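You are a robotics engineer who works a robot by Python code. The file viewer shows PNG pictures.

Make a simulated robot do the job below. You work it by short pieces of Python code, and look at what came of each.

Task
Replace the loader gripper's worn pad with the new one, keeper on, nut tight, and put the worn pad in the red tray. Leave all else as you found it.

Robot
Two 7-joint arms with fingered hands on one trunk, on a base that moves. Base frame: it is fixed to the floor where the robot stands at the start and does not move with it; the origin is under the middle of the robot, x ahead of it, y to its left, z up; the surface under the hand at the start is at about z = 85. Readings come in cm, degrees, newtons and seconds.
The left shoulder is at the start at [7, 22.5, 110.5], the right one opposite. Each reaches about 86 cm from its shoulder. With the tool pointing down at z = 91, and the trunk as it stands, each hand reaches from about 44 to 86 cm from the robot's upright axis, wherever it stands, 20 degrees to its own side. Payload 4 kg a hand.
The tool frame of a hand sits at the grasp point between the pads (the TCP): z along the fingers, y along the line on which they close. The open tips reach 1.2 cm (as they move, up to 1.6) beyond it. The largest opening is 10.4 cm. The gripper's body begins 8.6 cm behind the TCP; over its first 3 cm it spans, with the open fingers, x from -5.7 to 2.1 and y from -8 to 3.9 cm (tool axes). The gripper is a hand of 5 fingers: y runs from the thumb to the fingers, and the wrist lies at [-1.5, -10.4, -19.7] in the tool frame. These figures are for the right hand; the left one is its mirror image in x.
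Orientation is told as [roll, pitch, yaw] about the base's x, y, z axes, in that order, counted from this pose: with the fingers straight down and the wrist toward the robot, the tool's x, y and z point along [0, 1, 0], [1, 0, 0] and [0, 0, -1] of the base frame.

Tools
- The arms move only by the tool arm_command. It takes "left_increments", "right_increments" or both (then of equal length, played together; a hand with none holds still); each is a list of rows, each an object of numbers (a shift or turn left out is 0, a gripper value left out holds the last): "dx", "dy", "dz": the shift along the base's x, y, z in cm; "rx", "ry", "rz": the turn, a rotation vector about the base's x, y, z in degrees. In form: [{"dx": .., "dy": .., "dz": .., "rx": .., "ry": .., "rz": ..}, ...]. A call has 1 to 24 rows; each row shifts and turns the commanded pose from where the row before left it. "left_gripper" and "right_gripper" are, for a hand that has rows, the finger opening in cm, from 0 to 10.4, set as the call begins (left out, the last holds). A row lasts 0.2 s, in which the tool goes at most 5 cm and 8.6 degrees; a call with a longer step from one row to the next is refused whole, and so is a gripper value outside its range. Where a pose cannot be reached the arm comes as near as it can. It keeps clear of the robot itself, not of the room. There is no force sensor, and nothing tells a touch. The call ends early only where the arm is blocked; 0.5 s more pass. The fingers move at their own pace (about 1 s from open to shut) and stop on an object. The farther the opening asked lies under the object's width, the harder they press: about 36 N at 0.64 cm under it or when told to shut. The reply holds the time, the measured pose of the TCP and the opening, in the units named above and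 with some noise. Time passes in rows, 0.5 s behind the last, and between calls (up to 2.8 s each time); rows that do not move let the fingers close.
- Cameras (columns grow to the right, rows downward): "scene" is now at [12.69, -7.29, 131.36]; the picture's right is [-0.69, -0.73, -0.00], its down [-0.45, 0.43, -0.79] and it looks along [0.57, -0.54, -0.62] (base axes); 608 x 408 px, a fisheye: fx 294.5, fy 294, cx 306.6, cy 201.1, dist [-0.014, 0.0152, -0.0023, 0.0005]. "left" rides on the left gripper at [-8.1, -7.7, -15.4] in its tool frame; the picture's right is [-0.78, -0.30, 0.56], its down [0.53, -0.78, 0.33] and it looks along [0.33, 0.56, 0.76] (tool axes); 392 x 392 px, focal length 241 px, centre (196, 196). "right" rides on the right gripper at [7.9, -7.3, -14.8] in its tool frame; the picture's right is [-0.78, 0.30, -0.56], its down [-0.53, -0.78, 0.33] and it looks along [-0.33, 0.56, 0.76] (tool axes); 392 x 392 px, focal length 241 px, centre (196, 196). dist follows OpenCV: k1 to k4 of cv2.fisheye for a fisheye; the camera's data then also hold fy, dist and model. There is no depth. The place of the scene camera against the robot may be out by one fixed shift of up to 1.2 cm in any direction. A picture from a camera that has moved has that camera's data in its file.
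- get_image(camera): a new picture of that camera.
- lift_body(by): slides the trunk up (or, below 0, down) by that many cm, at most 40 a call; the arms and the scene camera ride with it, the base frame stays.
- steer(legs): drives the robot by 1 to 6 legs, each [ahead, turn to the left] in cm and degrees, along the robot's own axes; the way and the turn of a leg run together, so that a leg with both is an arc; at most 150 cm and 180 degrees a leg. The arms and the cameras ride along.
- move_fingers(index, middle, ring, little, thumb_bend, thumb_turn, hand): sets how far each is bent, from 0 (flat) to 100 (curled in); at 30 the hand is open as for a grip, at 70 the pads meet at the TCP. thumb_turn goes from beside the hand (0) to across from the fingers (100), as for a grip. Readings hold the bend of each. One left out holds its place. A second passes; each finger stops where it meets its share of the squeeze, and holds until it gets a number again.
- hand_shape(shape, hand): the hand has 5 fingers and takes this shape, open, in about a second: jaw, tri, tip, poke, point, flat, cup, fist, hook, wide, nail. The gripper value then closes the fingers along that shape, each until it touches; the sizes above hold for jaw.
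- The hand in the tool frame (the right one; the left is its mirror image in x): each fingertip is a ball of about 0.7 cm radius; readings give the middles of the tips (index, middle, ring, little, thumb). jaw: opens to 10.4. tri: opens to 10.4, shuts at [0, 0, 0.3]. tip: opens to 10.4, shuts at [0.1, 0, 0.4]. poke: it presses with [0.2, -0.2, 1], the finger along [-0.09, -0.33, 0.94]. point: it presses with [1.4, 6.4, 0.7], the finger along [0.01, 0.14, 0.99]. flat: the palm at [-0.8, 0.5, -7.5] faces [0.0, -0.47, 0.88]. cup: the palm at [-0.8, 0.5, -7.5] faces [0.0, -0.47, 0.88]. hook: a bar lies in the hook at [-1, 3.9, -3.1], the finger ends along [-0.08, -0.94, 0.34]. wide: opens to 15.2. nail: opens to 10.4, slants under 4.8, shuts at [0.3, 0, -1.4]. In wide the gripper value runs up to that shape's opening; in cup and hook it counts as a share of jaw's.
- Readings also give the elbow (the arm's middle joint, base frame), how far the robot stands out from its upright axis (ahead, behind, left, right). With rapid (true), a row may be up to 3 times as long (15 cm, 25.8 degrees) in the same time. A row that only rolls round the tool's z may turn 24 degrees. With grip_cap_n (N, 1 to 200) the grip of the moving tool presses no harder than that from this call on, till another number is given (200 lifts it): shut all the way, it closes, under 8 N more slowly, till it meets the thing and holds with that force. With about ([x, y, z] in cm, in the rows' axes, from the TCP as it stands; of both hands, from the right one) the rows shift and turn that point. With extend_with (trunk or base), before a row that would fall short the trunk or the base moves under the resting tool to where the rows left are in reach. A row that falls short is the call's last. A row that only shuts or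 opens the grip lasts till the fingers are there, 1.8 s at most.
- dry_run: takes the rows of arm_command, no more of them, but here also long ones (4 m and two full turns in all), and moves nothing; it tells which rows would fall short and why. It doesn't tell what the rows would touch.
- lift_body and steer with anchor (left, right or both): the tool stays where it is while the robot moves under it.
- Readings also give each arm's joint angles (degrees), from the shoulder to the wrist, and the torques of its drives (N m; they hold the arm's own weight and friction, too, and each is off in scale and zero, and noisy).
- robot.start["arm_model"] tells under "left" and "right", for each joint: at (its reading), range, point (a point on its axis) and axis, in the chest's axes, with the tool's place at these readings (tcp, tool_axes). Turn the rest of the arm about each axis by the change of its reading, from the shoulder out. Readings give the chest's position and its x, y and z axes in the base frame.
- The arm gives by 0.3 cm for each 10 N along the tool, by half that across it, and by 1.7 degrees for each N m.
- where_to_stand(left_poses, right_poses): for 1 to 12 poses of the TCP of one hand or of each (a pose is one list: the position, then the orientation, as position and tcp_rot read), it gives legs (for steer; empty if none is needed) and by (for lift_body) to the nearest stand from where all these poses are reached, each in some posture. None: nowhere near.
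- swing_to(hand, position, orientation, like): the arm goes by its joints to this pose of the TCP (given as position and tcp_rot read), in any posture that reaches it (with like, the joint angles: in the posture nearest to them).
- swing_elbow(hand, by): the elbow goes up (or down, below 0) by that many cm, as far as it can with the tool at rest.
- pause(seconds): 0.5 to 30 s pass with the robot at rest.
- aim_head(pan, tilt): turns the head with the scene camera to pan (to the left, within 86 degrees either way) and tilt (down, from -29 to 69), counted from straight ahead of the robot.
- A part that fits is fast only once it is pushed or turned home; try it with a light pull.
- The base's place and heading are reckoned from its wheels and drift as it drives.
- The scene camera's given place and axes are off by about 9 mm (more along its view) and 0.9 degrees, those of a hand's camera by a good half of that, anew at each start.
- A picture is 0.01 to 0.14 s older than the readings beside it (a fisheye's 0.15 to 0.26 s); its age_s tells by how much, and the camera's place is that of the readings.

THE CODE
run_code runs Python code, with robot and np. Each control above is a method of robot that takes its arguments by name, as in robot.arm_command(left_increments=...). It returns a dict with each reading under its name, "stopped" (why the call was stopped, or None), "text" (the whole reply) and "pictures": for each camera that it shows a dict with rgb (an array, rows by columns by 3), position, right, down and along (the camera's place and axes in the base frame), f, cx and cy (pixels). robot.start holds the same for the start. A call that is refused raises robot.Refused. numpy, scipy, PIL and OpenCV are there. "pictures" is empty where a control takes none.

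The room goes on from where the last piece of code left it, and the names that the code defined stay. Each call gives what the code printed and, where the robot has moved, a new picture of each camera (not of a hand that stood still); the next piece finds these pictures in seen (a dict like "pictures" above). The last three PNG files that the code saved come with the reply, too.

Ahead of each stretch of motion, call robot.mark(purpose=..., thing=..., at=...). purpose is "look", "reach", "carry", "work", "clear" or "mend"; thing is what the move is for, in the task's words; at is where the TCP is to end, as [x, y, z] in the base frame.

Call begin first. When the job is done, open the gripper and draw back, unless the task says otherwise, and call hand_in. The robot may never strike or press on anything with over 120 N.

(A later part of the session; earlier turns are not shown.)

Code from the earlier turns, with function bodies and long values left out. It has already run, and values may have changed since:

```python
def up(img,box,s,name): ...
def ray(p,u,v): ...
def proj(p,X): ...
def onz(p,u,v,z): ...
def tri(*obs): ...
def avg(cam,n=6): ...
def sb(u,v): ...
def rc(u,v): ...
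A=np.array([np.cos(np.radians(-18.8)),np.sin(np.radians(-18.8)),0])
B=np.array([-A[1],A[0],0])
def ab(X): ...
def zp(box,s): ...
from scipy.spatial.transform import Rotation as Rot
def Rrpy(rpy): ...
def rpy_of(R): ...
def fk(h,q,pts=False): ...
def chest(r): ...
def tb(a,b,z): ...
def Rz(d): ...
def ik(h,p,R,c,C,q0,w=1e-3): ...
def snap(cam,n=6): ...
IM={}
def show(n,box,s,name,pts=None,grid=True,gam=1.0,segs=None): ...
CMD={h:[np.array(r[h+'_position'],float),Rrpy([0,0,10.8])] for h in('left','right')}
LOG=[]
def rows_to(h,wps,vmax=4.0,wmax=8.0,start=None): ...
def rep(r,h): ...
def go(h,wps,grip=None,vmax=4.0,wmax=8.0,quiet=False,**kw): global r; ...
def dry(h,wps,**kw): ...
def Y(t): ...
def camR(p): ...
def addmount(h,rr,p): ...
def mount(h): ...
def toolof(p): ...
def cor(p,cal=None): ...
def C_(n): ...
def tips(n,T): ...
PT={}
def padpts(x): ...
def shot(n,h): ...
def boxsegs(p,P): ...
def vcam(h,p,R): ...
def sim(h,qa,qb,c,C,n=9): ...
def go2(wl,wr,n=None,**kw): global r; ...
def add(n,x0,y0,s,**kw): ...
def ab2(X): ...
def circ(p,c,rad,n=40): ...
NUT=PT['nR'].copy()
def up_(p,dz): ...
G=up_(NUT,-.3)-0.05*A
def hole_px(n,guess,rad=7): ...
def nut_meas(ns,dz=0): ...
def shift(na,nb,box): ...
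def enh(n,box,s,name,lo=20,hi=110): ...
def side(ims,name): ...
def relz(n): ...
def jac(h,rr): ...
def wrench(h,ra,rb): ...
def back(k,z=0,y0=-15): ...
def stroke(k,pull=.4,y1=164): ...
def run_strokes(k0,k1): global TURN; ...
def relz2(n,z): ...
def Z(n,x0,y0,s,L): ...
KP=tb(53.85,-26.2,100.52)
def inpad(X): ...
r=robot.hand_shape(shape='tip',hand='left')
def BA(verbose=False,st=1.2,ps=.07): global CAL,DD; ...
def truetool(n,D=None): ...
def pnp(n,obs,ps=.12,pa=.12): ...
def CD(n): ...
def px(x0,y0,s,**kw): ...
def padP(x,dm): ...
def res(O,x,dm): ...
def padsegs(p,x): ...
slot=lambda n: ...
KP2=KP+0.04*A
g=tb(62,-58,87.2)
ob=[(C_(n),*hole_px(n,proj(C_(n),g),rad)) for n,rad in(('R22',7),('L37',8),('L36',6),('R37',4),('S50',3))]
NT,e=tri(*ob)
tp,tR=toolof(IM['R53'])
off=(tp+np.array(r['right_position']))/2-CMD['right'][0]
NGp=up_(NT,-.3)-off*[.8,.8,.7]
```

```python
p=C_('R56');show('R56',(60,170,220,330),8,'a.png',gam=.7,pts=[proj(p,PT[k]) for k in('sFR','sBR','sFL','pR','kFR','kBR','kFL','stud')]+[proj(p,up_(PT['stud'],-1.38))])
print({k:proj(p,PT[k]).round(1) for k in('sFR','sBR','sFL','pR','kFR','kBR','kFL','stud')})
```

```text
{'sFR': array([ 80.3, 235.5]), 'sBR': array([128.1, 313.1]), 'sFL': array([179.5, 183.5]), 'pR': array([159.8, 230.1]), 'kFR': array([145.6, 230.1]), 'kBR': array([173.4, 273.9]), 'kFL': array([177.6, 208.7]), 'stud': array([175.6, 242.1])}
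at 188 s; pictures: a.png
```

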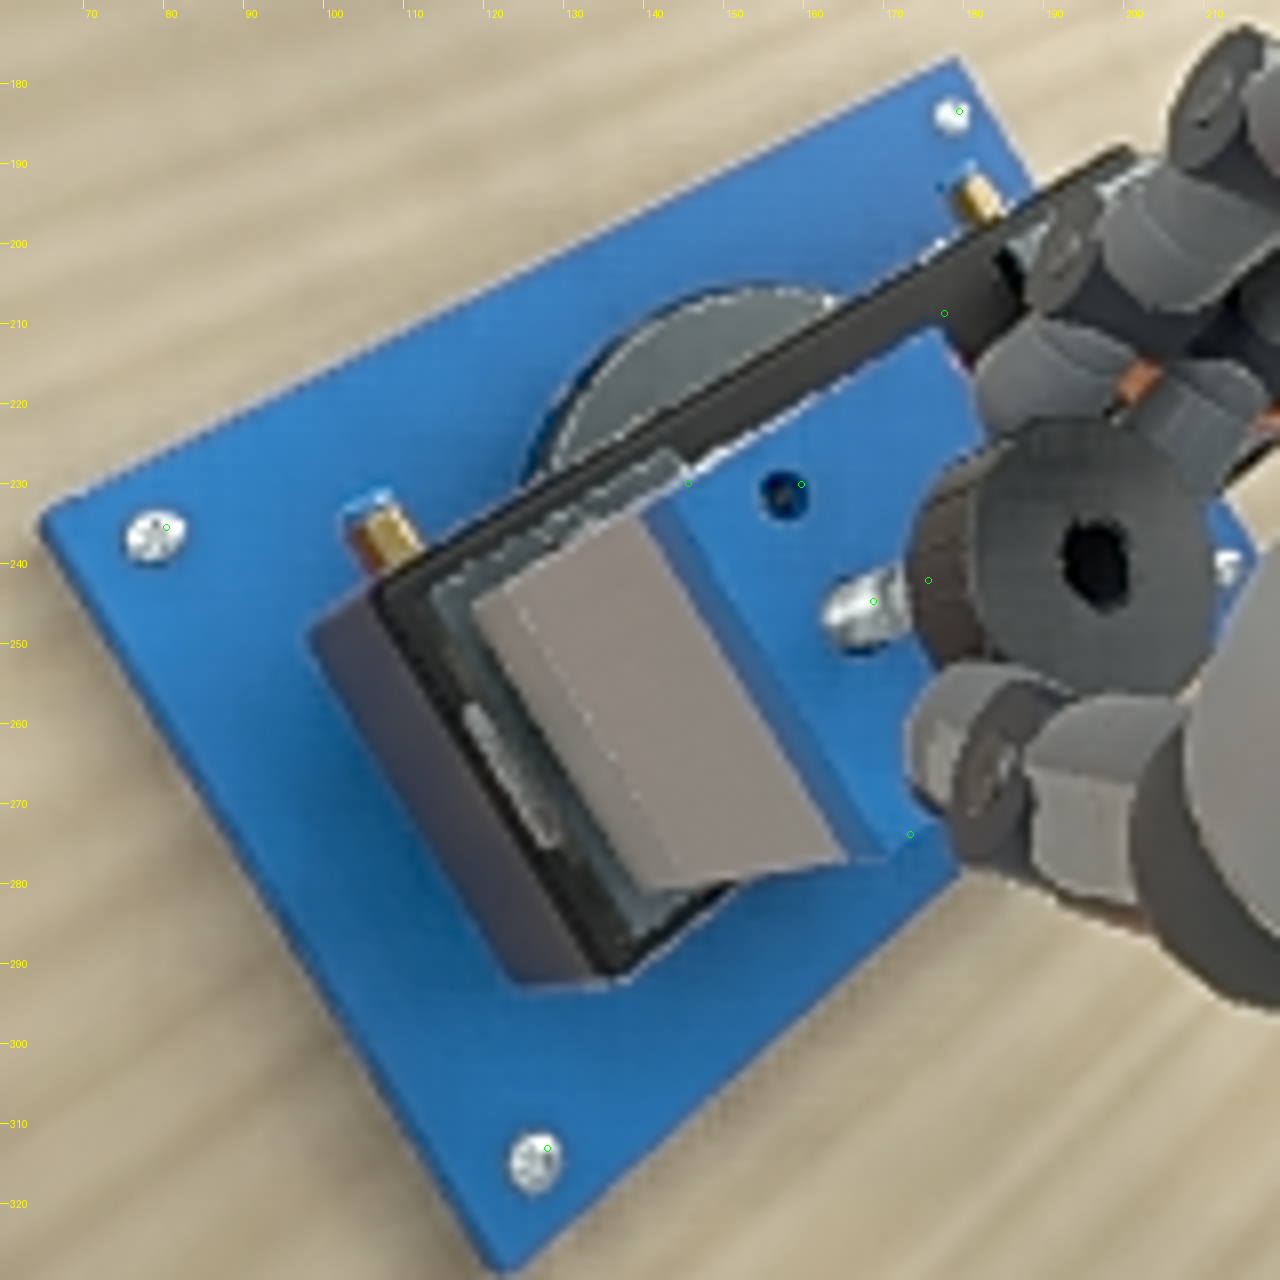

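```python
PT['studb']=np.r_[PT['stud'][:2],100.5]
pnp('R56',px(60,170,8,sFR=(155,536),sBR=(536,1163),sFL=(952,116),pR=(785,495),fFRt=(636,511),fBR=(850,861),studb=(857,616)))
pnp('L56',px(295,50,11,pR=(621,764),kFL=(372,998),kBL=(122,708),kFR=(803,740),fFRt=(797,797)))
pnp('S56',px(228,160,14,pR=(395,727),pRb=(533,572),stud=(453,558),studb=(460,658)),ps=.2,pa=.15)
o=[(CD('R56'),196.4,240.0),(CD('S56'),257.5,180.8),(CD('L56'),336.6,79.1)]
X,e=tri(*o); print('nut top',ab2(X),e,'stud',ab2(PT['stud']),ab2(NUT))
X2,e=tri(*o[:2]);print(ab2(X2),e)
tp,tR=truetool('R56'); print('tool',ab2(tp),(rpy_of(tR)+[0,0,18.8]).round(2),'nut in tool',(tR.T@(X-tp)).round(2),'cmd',ab2(CMD['right'][0]))
# tilt of the nut in the hand from its outline
side([show('R56',(160,205,225,275),14,'a.png',gam=.5,segs=[circ(CD('R56'),X,1.6),circ(CD('R56'),up_(X,-1.25),1.6)]),show('S56',(240,168,280,215),20,'a.png',gam=.5,segs=[circ(CD('S56'),X,1.6),circ(CD('S56'),up_(X,-1.25),1.6),circ(CD('S56'),up_(X,-2.18),.9),circ(CD('S56'),PT['stud'],.35)])],'a.png')
```

```text
R56 D [ 0.22 -0.09  0.14  0.07 -0.07 -0.01] res [-0.4  0.1 -0.2 -0.3 -0.   0.2 -0.1  0.1  0.4  0.4  0.5 -0.2 -0.2 -0.3]
L56 D [-0.08  0.18  0.09 -0.11 -0.04 -0.01] res [ 0.3  0.4 -0.1  0.7  0.2  0.  -0.3 -0.5 -0.1 -0.3]
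S56 D [-0.14 -0.01 -0.02 -0.   -0.05  0.01] res [-0.2  0.   0.2  0.3 -0.3  0.2  0.1 -0.5]
nut top [ 54.1  -27.17 105.51] [0.09, 0.12, 0.05] stud [ 53.79 -27.16 101.89] [ 53.92 -27.16 102.65]
[ 54.19 -27.05 105.37] [0.09, 0.09]
tool [ 53.97 -27.08 105.12] [ -0.01  -0.23 119.8 ] nut in tool [-0.06 -0.15 -0.39] cmd [ 53.87 -27.16 105.35]
at 188 s; pictures: a.png
```

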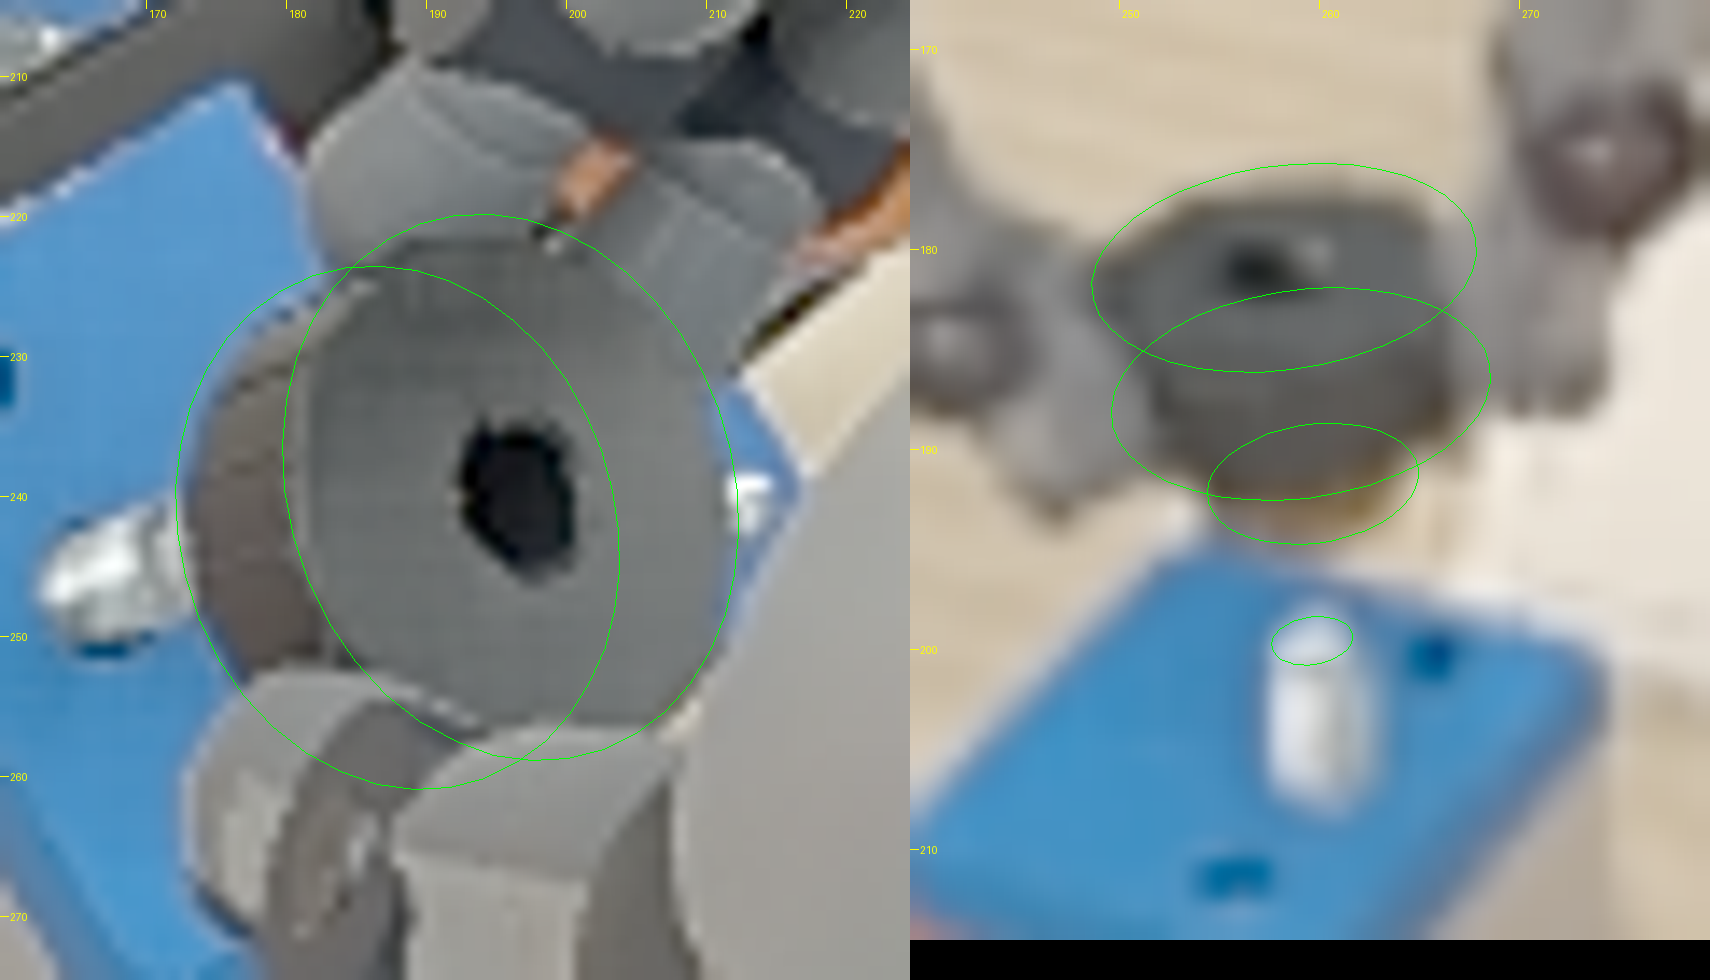

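```python
NP=CMD['right'][0]-0.32*A-0.05*B; NP[2]=0
go('right',[(up_(NP,104.15),None,2)])
for n,h in(('L57','left'),('R57','right'),('S57','scene')): IM[n]=snap(h,8)
show('R57',(60,170,220,330),8,'a.png',gam=.7);show('L57',(295,50,385,150),11,'b.png',gam=.6);show('S57',(228,160,292,230),14,'c.png',gam=.6)
```

```text
right t 188.5 stop None pos [ 42.01 -42.95 103.99] err [ 0.08  0.06 -0.16] rot [-0.2, -0.1, 100.9] rerr [ 0.1 -0.2 -0.3] w 1.95 
   q [100.7, 17.4, -83.5, 69.0, 118.6, -72.8, -38.1] tq [19.87, 0.94, 6.52, -0.68, 0.39, 0.64, 0.01] elb [30.24, -79.25, 116.65] chest z 110.52
at 189 s; pictures: scene, right, a.png, b.png, c.png
```

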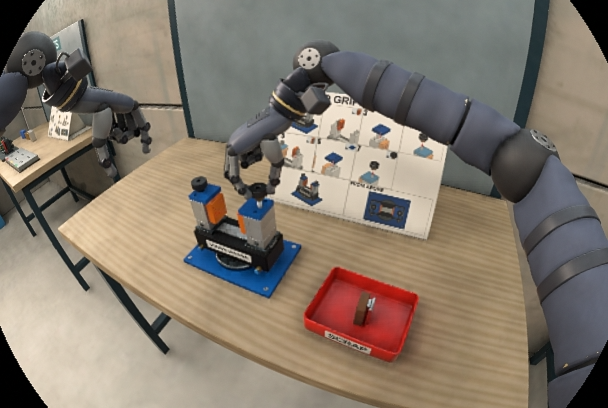

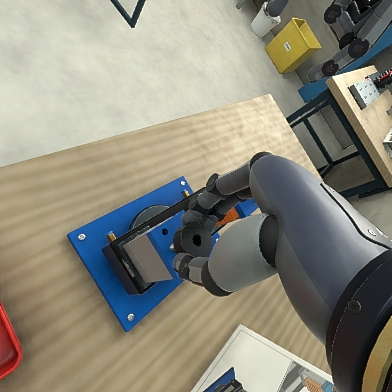

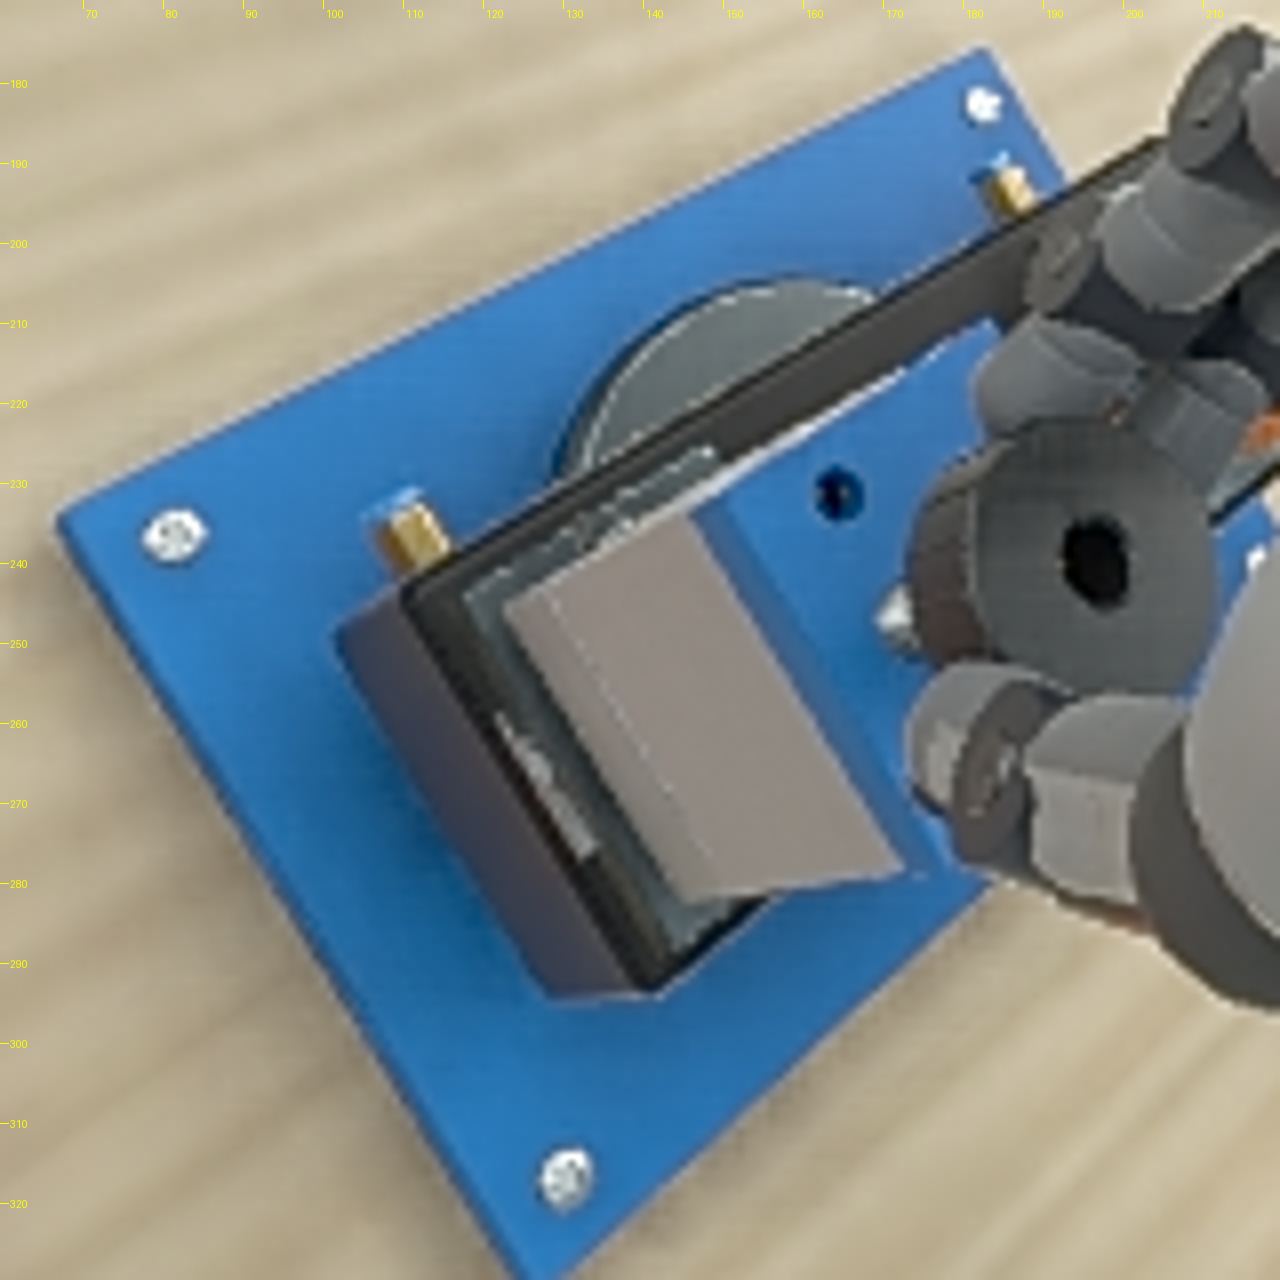

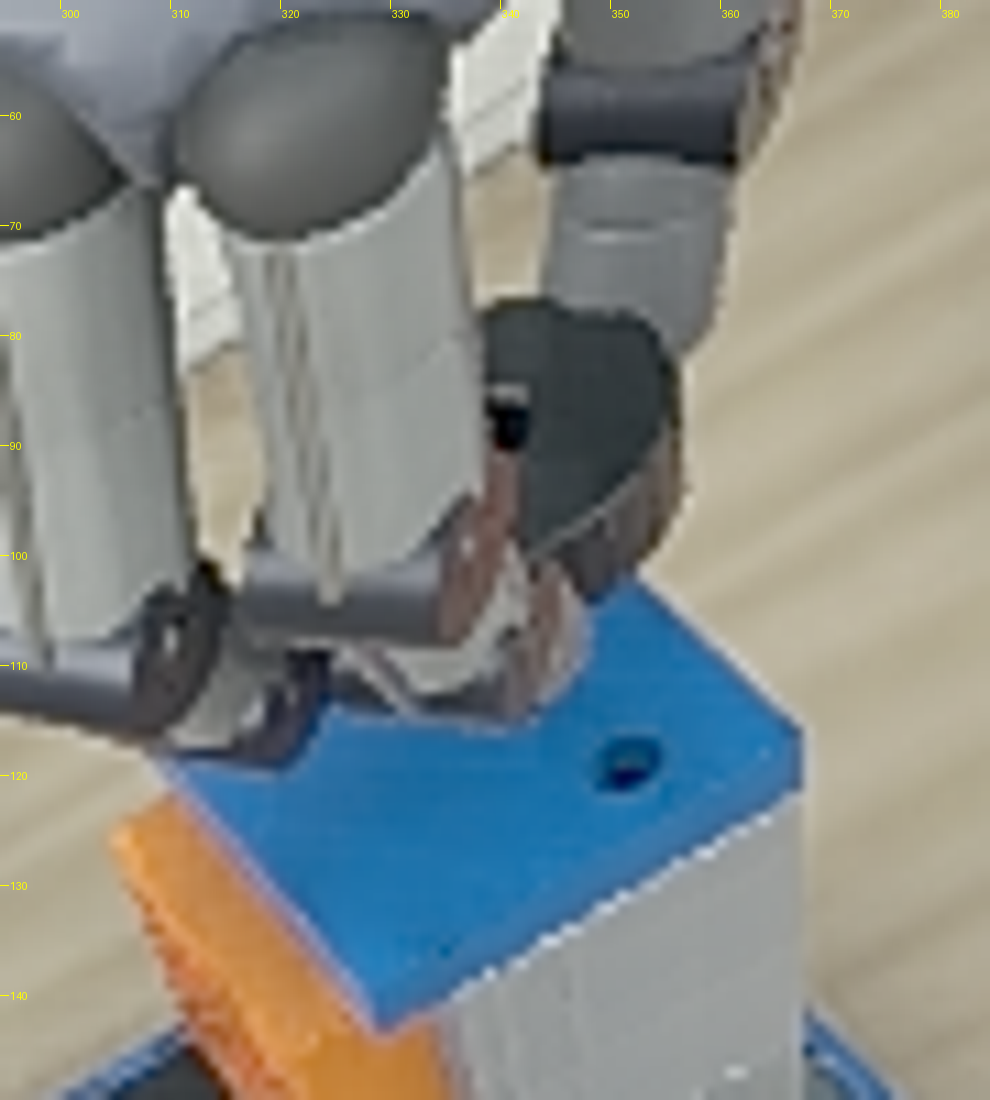

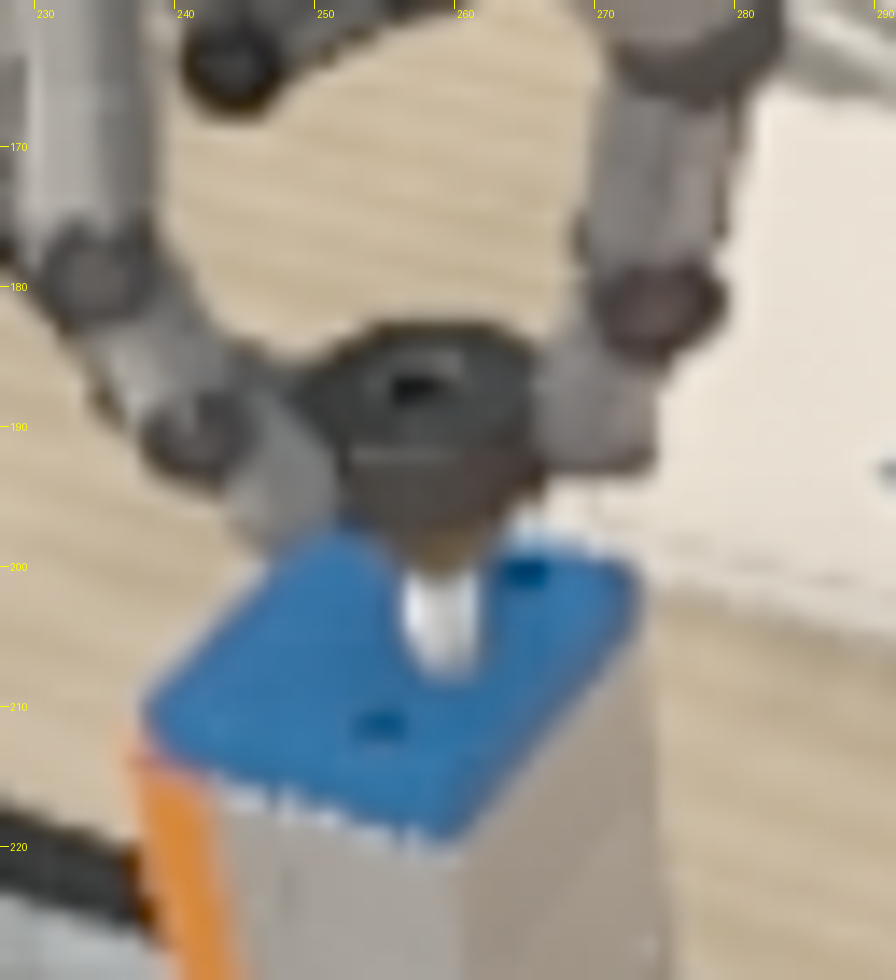

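```python
pnp('R57',px(60,170,8,sFR=(174,535),sBR=(566,1180),sFL=(982,104),pR=(838,494),fFRt=(685,509),fBR=(908,873)))
pnp('L57',px(295,50,11,pR=(626,764),kFL=(374,997),kFR=(806,740),fFRt=(799,797)))
pnp('S57',px(228,160,14,pR=(381,725),pRb=(524,572),studb=(447,657)),ps=.2,pa=.15)
o=[(CD('R57'),196.4,240.0),(CD('S57'),257.9,186.9),(CD('L57'),339.2,87.9)]
X,e=tri(*o); print('nut top',ab2(X),e); X2,e=tri(*o[:2]);print(ab2(X2),e)
d=(X+X2)/2-(PT['stud']+PT['nR'])/2; d[2]=0; print('offset',ab2(d))
if np.linalg.norm(d)<.2:
    NP=NP-.7*d
    robot.mark(purpose='work',thing='nut',at=up_(NP,102.9).round(1).tolist())
    go('right',[(up_(NP,103.95),None,1),(up_(NP,103.35),None,2)]); print(wrench('right',LOG[-1],LOG[-2])[0])
    if r['right_position'][2]-CMD['right'][0][2]<.08:
        go('right',[(up_(NP,102.7),None,2)]); print(wrench('right',LOG[-1],LOG[-3])[0])
for n,h in(('R58','right'),('S58','scene')): IM[n]=snap(h,8)
show('S58',(228,160,292,230),14,'c.png',gam=.6);show('R58',(140,200,225,285),10,'a.png',gam=.6)
```

```text
R57 D [ 0.06  0.1   0.12  0.05 -0.11 -0.01] res [-0.4  0.  -0.  -0.5 -0.1  0.2 -0.1 -0.   0.2  0.5  0.3 -0.2]
L57 D [-0.04  0.03 -0.01 -0.03  0.   -0.07] res [ 0.1  0.4  0.1  0.6 -0.3 -0.6  0.  -0.4]
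S57 D [ 0.04 -0.01  0.01  0.    0.02  0.  ] res [-0.1  0.2 -0.   0.3  0.2 -0.4]
nut top [ 53.92 -27.23 104.37] [0.03, 0.04, 0.03]
[ 53.87 -27.31 104.46] [0.01, 0.01]
offset [ 0.08 -0.1   0.  ]
right t 189.6 stop None pos [ 41.97 -42.87 103.21] err [ 0.08  0.06 -0.14] rot [-0.2, -0.2, 100.9] rerr [ 0.2 -0.2 -0.3] w 1.95 
   q [99.9, 17.8, -83.6, 69.8, 118.0, -72.0, -38.0] tq [19.59, 0.61, 6.44, -1.27, 0.32, 0.61, -0.04] elb [30.2, -79.33, 116.29] chest z 110.52
[ 1.36  1.11 -0.04 -0.22  0.19  0.2 ]
right t 190.5 stop None pos [ 41.87 -42.99 102.87] err [-0.02 -0.06  0.17] rot [-0.3, -0.3, 100.8] rerr [ 0.4 -0.2 -0.4] w 1.99 
   q [99.5, 17.8, -83.6, 70.1, 117.7, -71.6, -38.1] tq [17.26, 0.35, 4.46, -0.56, -0.1, 0.37, -0.05] elb [30.5, -79.42, 116.01] chest z 110.63
[ 0.24  1.08 -5.35 -0.09 -0.05 -0.  ]
at 190 s; pictures: scene, right, c.png, a.png
```

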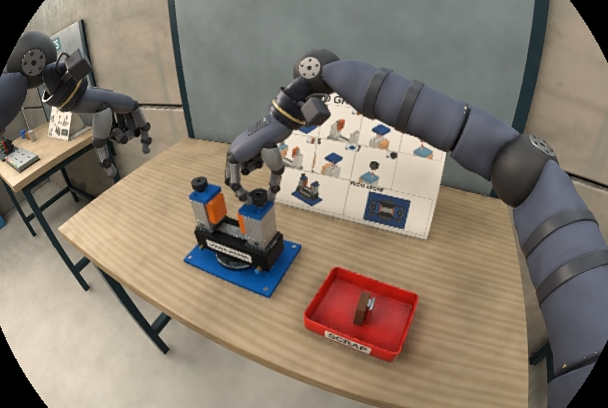

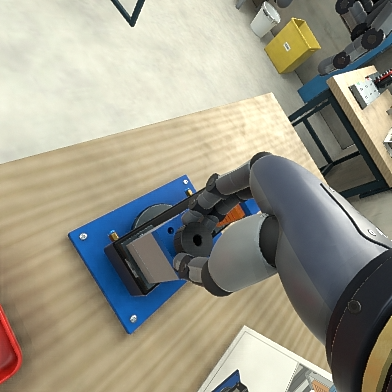

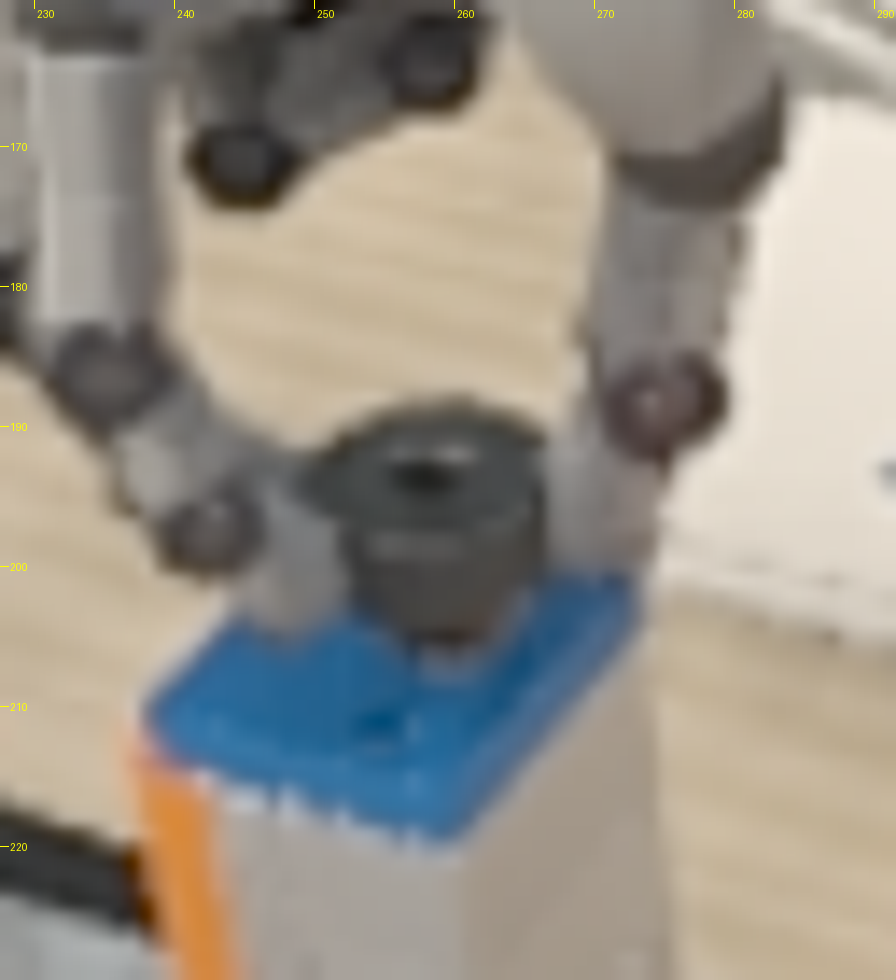

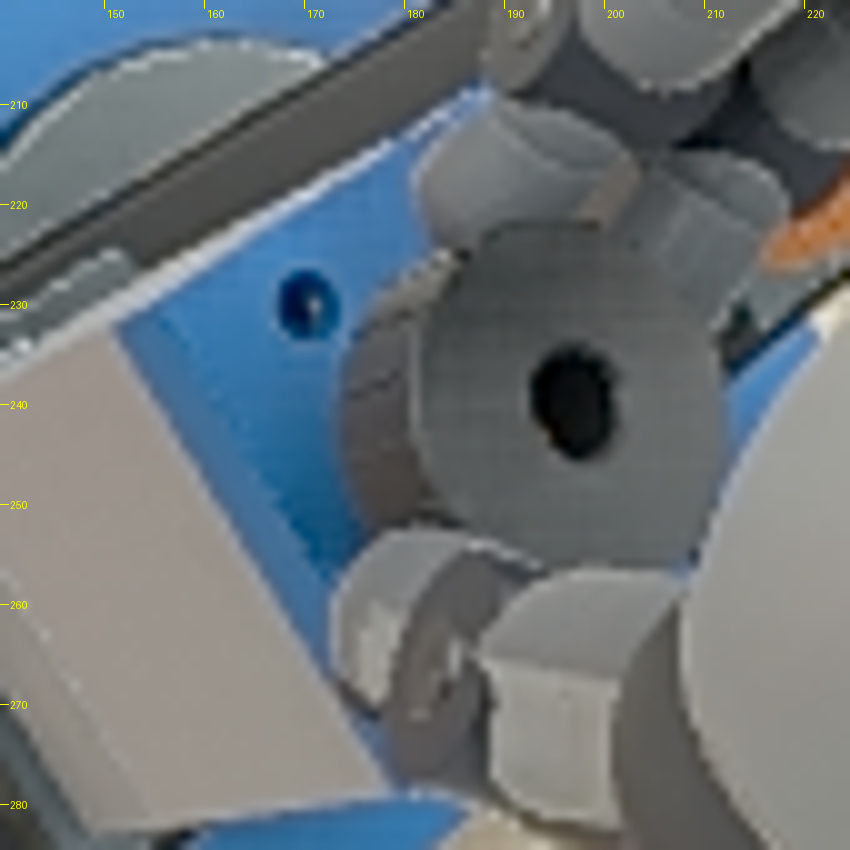

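```python
OFF=np.array([-.06,-.15,0]); AX=NP+Y(120)@OFF; AX[2]=0; print(ab2(AX))
wp=[(up_(AX-Y(y)@OFF,102.7-.04*(120-y)/135),Y(y),n) for y,n in((100,2),(60,2),(20,2),(-15,2))]
go('right',wp); print(r['right_fingertips'])
shot('Rt1','right');shot('Lt1','left')
DONE=135
def nut_h(n):
    p=C_(n); h=hole_px(n,proj(p,up_(NUT,.3)),7); k=hole_px(n,proj(p,PT['pR']),4)
    d=(h-k)-(proj(p,NUT)-proj(p,PT['pR'])); e=proj(p,up_(NUT,1))-proj(p,NUT); return d.round(2),round(d@e/(e@e),3)
show('Rt1',(140,195,230,285),10,'a.png',gam=.6)
```

```text
[ 53.62 -27.24   0.  ]
right t 192.8 stop None pos [ 42.27 -43.09 102.75] err [0.13 0.01 0.09] rot [0.4, -0.3, -34.0] rerr [ 0.2 -0.5 -0.2] w 1.97 
   q [121.5, -3.2, -111.4, 74.2, 92.9, -94.3, 114.5] tq [14.55, 2.92, 3.45, -2.0, 0.43, -0.49, -0.16] elb [25.22, -68.46, 127.21] chest z 110.44
[[0.98, 1.45, 0.43], [-1.02, 1.67, 0.44], [-2.55, -0.44, -6.62], [-3.69, -0.47, -7.05], [0.23, -2.09, 0.32]]
at 193 s; pictures: scene, right, a.png
```

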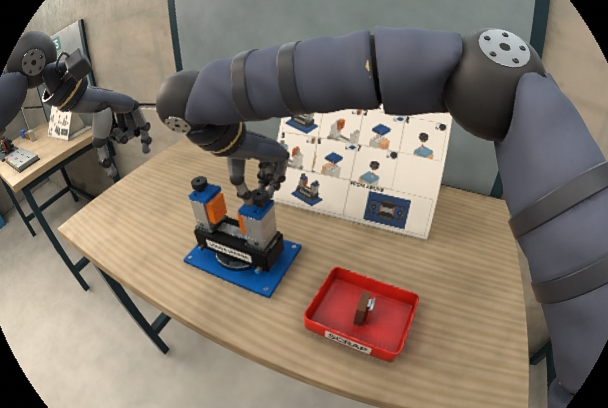

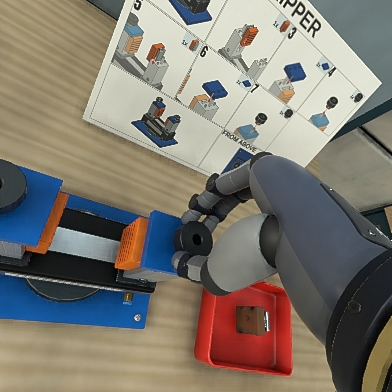

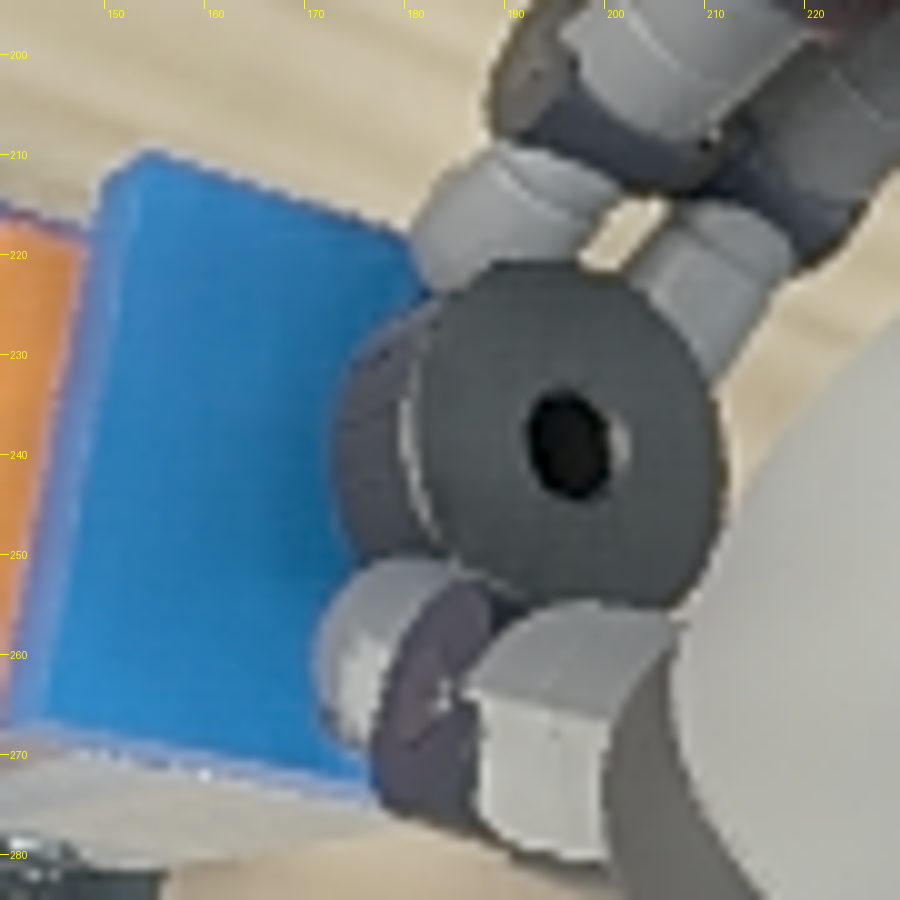

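```python
AX=tb(53.74,-27.2,0)
def tighten(k,cap=22,press=.25,n=9,y0=164,y1=-15):
    global DONE
    ztop=102.68+max(0,(1460-DONE))/360*.125
    go('right',[(None,None,1)],grip=4.8,quiet=True); shot(f'Ro{k}','right'); ro=r; print('before stroke',k,'turned',DONE,'height',nut_h(f'Ro{k}'),'expect',round(ztop-102.68,2))
    go('right',[(up_(AX,ztop-.18),Y(y0),8)],quiet=True)
    go('right',[(None,None,1)],grip=0,grip_cap_n=cap,quiet=True)
    go('right',[(up_(AX,ztop-.18-press),Y(y1),n)],quiet=True); DONE+=y0-y1
    e=Rot.from_matrix(Rrpy(r['right_tcp_rot'])@CMD['right'][1].T).as_rotvec(degrees=True)
    print('  end: stop',r['stopped'],'perr',ab2(np.array(r['right_position'])-CMD['right'][0]),'rerr',e.round(1),'tq',r['right_joint torques'],'wrench',wrench('right',r,ro)[0],r['right_fingertips'][0],r['right_fingertips'][1],r['right_fingertips'][4])
    return e[2]
for k in (2,3,4):
    e=tighten(k)
    if r['stopped'] or e>.5: break
shot('Rt4','right');show('Rt4',(140,195,230,285),10,'a.png',gam=.6)
```

```text
before stroke 2 turned 135 height (array([2.81, 0.39]), np.float64(0.338)) expect 0.46
  end: stop None perr [0.06 0.1  0.04] rerr [ 0.1 -0.3 -0.6] tq [15.78, 4.58, 2.33, -3.67, -0.69, -1.18, -0.12] wrench [ 1.84 -3.93 -2.68 -0.07 -0.02 -0.04] [0.95, 1.62, 0.38] [-0.91, 1.83, 0.4] [-0.1, -1.97, 0.31]
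before stroke 3 turned 314 height (array([2.75, 0.78]), np.float64(0.315)) expect 0.4
  end: stop None perr [ 0.04  0.04 -0.02] rerr [ 0.1 -0.3 -0.4] tq [15.86, 3.12, 3.26, -3.25, -0.4, -0.75, -0.1] wrench [-0.86 -1.   -3.14 -0.29 -0.23 -0.17] [0.81, 1.61, 0.39] [-0.93, 1.72, 0.38] [-0.01, -1.96, 0.25]
before stroke 4 turned 493 height (array([2.19, 0.46]), np.float64(0.255)) expect 0.34
  end: stop None perr [ 0.18 -0.05 -0.1 ] rerr [ 0.1  0.  -0.7] tq [15.66, 4.17, 3.55, -2.75, -0.34, -0.89, -0.18] wrench [-0.69 -3.5  -3.31 -0.01 -0.18  0.04] [1.0, 1.59, 0.4] [-0.76, 1.82, 0.24] [0.09, -2.0, 0.33]
at 217 s; pictures: scene, right, a.png
```

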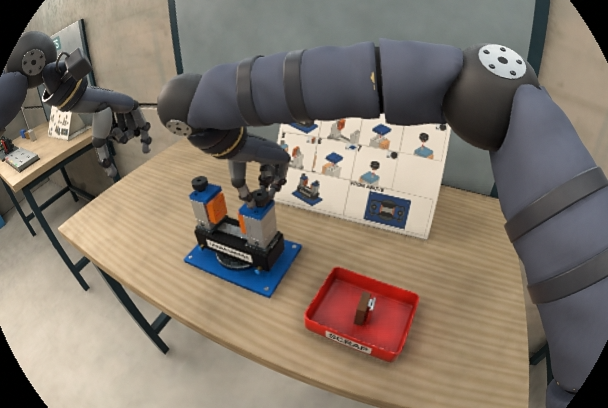

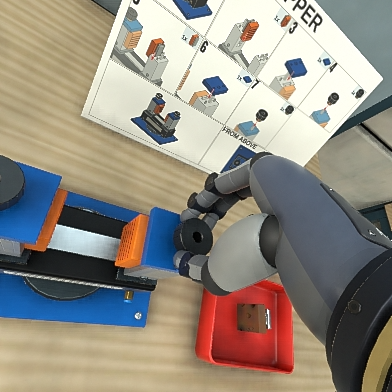

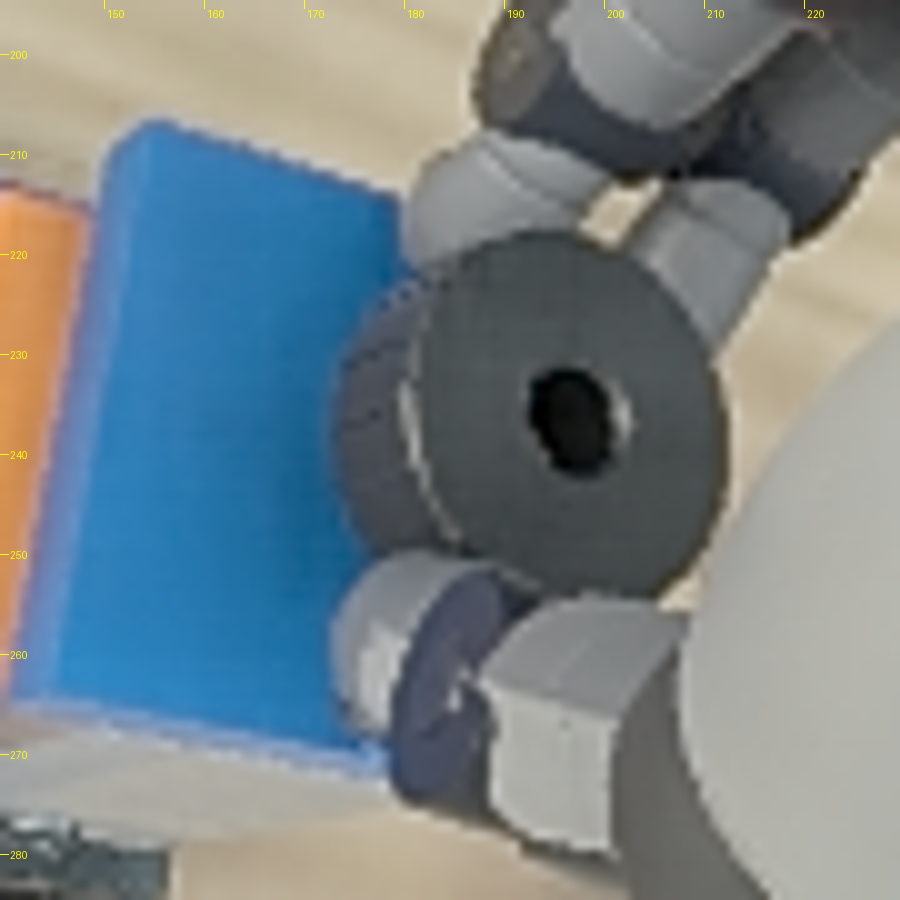

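```python
for k in (5,6,7,8):
    e=tighten(k,cap=24 if k<8 else 32)
    if r['stopped'] or e>.1: break
shot(f'Rt{k}','right');show(f'Rt{k}',(140,195,230,285),10,'a.png',gam=.6); print(k,DONE)
```

```text
before stroke 5 turned 672 height (array([1.55, 1.08]), np.float64(0.144)) expect 0.27
  end: stop None perr [ 0.12  0.04 -0.09] rerr [-0.2 -0.5  0. ] tq [16.35, 4.66, 3.34, -3.68, -0.65, -0.48, 0.0] wrench [ 3.09 -0.36 -3.33 -0.07  0.25 -0.06] [0.93, 1.72, 0.43] [-0.95, 1.81, 0.3] [0.0, -1.9, 0.23]
before stroke 6 turned 851 height (array([1.17, 0.71]), np.float64(0.113)) expect 0.21
  end: stop None perr [-0.07  0.09 -0.16] rerr [-0.  -0.4  0. ] tq [16.07, 5.04, 2.52, -3.88, -1.04, -1.2, -0.1] wrench [ 2.94 -3.01 -3.15 -0.21 -0.2  -0.11] [0.94, 1.6, 0.42] [-0.81, 1.95, 0.35] [-0.09, -1.92, 0.3]
before stroke 7 turned 1030 height (array([0.51, 0.33]), np.float64(0.048)) expect 0.15
  end: stop None perr [ 0.11  0.01 -0.31] rerr [-0.1 -0.4 -0.6] tq [16.48, 4.17, 2.99, -3.36, -0.66, -1.24, -0.11] wrench [ 1.12 -4.34 -2.65 -0.   -0.18 -0.07] [0.94, 1.58, 0.34] [-0.79, 1.79, 0.28] [0.02, -1.89, 0.2]
before stroke 8 turned 1209 height (array([0.31, 0.72]), np.float64(0.005)) expect 0.09
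  end: stop None perr [ 0.04 -0.05 -0.28] rerr [ 0.3 -0.6  0. ] tq [15.86, 3.57, 3.24, -3.32, -0.6, -0.67, -0.08] wrench [ 1.59 -0.33 -3.79 -0.34  0.02 -0.22] [0.88, 1.67, 0.27] [-0.7, 1.85, 0.34] [0.03, -1.92, 0.21]
8 1388
at 249 s; pictures: scene, right, a.png
```

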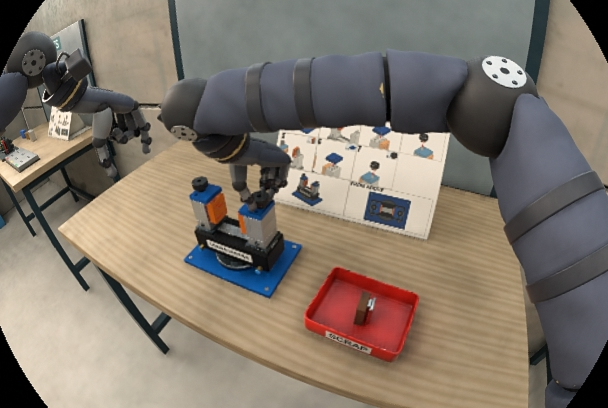

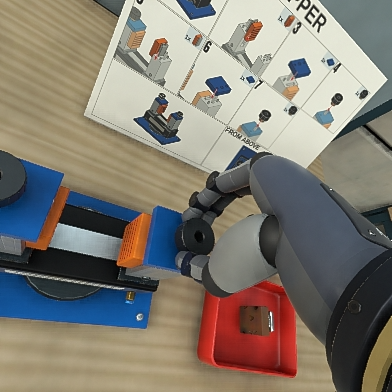

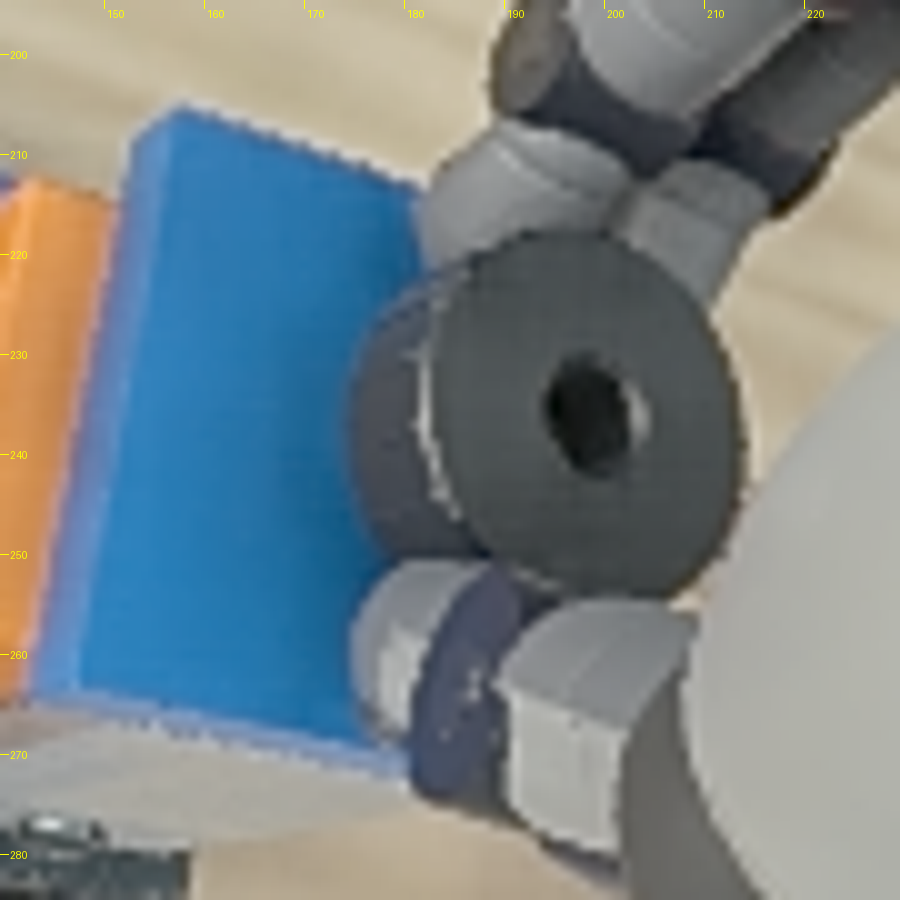

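```python
go('right',[(None,None,1)],grip=4.8,quiet=True); shot('Ro9','right'); ro=r; print(nut_h('Ro9'))
go('right',[(up_(AX,102.55),Y(105),6)],quiet=True)
go('right',[(None,None,1)],grip=0,grip_cap_n=36); print(r['right_fingertips'])
go('right',[(up_(AX,102.45),Y(45),4)]); print(r['right_fingertips']); shot('Rt9a','right')
go('right',[(up_(AX,102.45),Y(-15),5)]); print(r['right_fingertips'],wrench('right',r,ro)[0]); shot('Rt9','right')
side([show(n,(150,195,230,285),9,'a.png',gam=.6) for n in('Rt9a','Rt9')],'a.png')
```

```text
(array([0.09, 0.76]), np.float64(-0.023))
right t 253.8 stop None pos [ 42.2  -43.18 101.95] err [ 0.09 -0.11 -0.6 ] rot [-0.1, -0.1, 86.0] rerr [ 0.1 -0.1 -0.2] w 2.04 
   q [99.3, 21.3, -84.6, 78.2, 108.2, -64.9, -18.8] tq [19.31, -0.24, 7.02, -0.85, 0.36, 0.56, 0.0] elb [30.38, -81.31, 116.09] chest z 110.8
[[0.68, 1.92, 0.3], [-0.78, 1.69, 0.44], [-2.54, -0.66, -5.95], [-3.57, -0.78, -6.62], [-0.07, -1.85, 0.22]]
right t 255.1 stop None pos [ 42.08 -43.37 101.97] err [-0.03 -0.3  -0.48] rot [0.1, 0.0, 25.9] rerr [ 0.1  0.  -0.3] w 1.8 
   q [114.4, 17.6, -101.3, 93.6, 79.5, -67.4, 66.0] tq [18.33, 0.38, 6.54, -3.95, -1.21, 0.97, 0.17] elb [28.34, -79.71, 123.29] chest z 110.63
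[[1.12, 1.82, 0.34], [-1.43, 1.06, 0.2], [-2.48, -0.35, -6.56], [-3.65, -0.45, -7.09], [-0.14, -1.66, 0.2]]
right t 256.6 stop None pos [ 41.8  -43.66 101.97] err [-0.31 -0.59 -0.48] rot [0.0, -0.3, -33.6] rerr [-0.2 -0.2  0.2] w 1.66 
   q [117.1, -1.3, -106.5, 76.1, 87.3, -98.4, 115.6] tq [19.79, 2.5, 6.25, -6.86, -3.16, 2.13, 0.57] elb [26.35, -69.54, 124.96] chest z 110.61
[[0.43, 1.85, 0.3], [-0.83, 1.02, 0.13], [-2.48, -0.35, -6.56], [-3.65, -0.45, -7.09], [-0.14, -1.66, 0.2]] [ 7.52 14.24  2.88 -0.24 -0.01 -0.14]
at 257 s; pictures: scene, right, a.png
```

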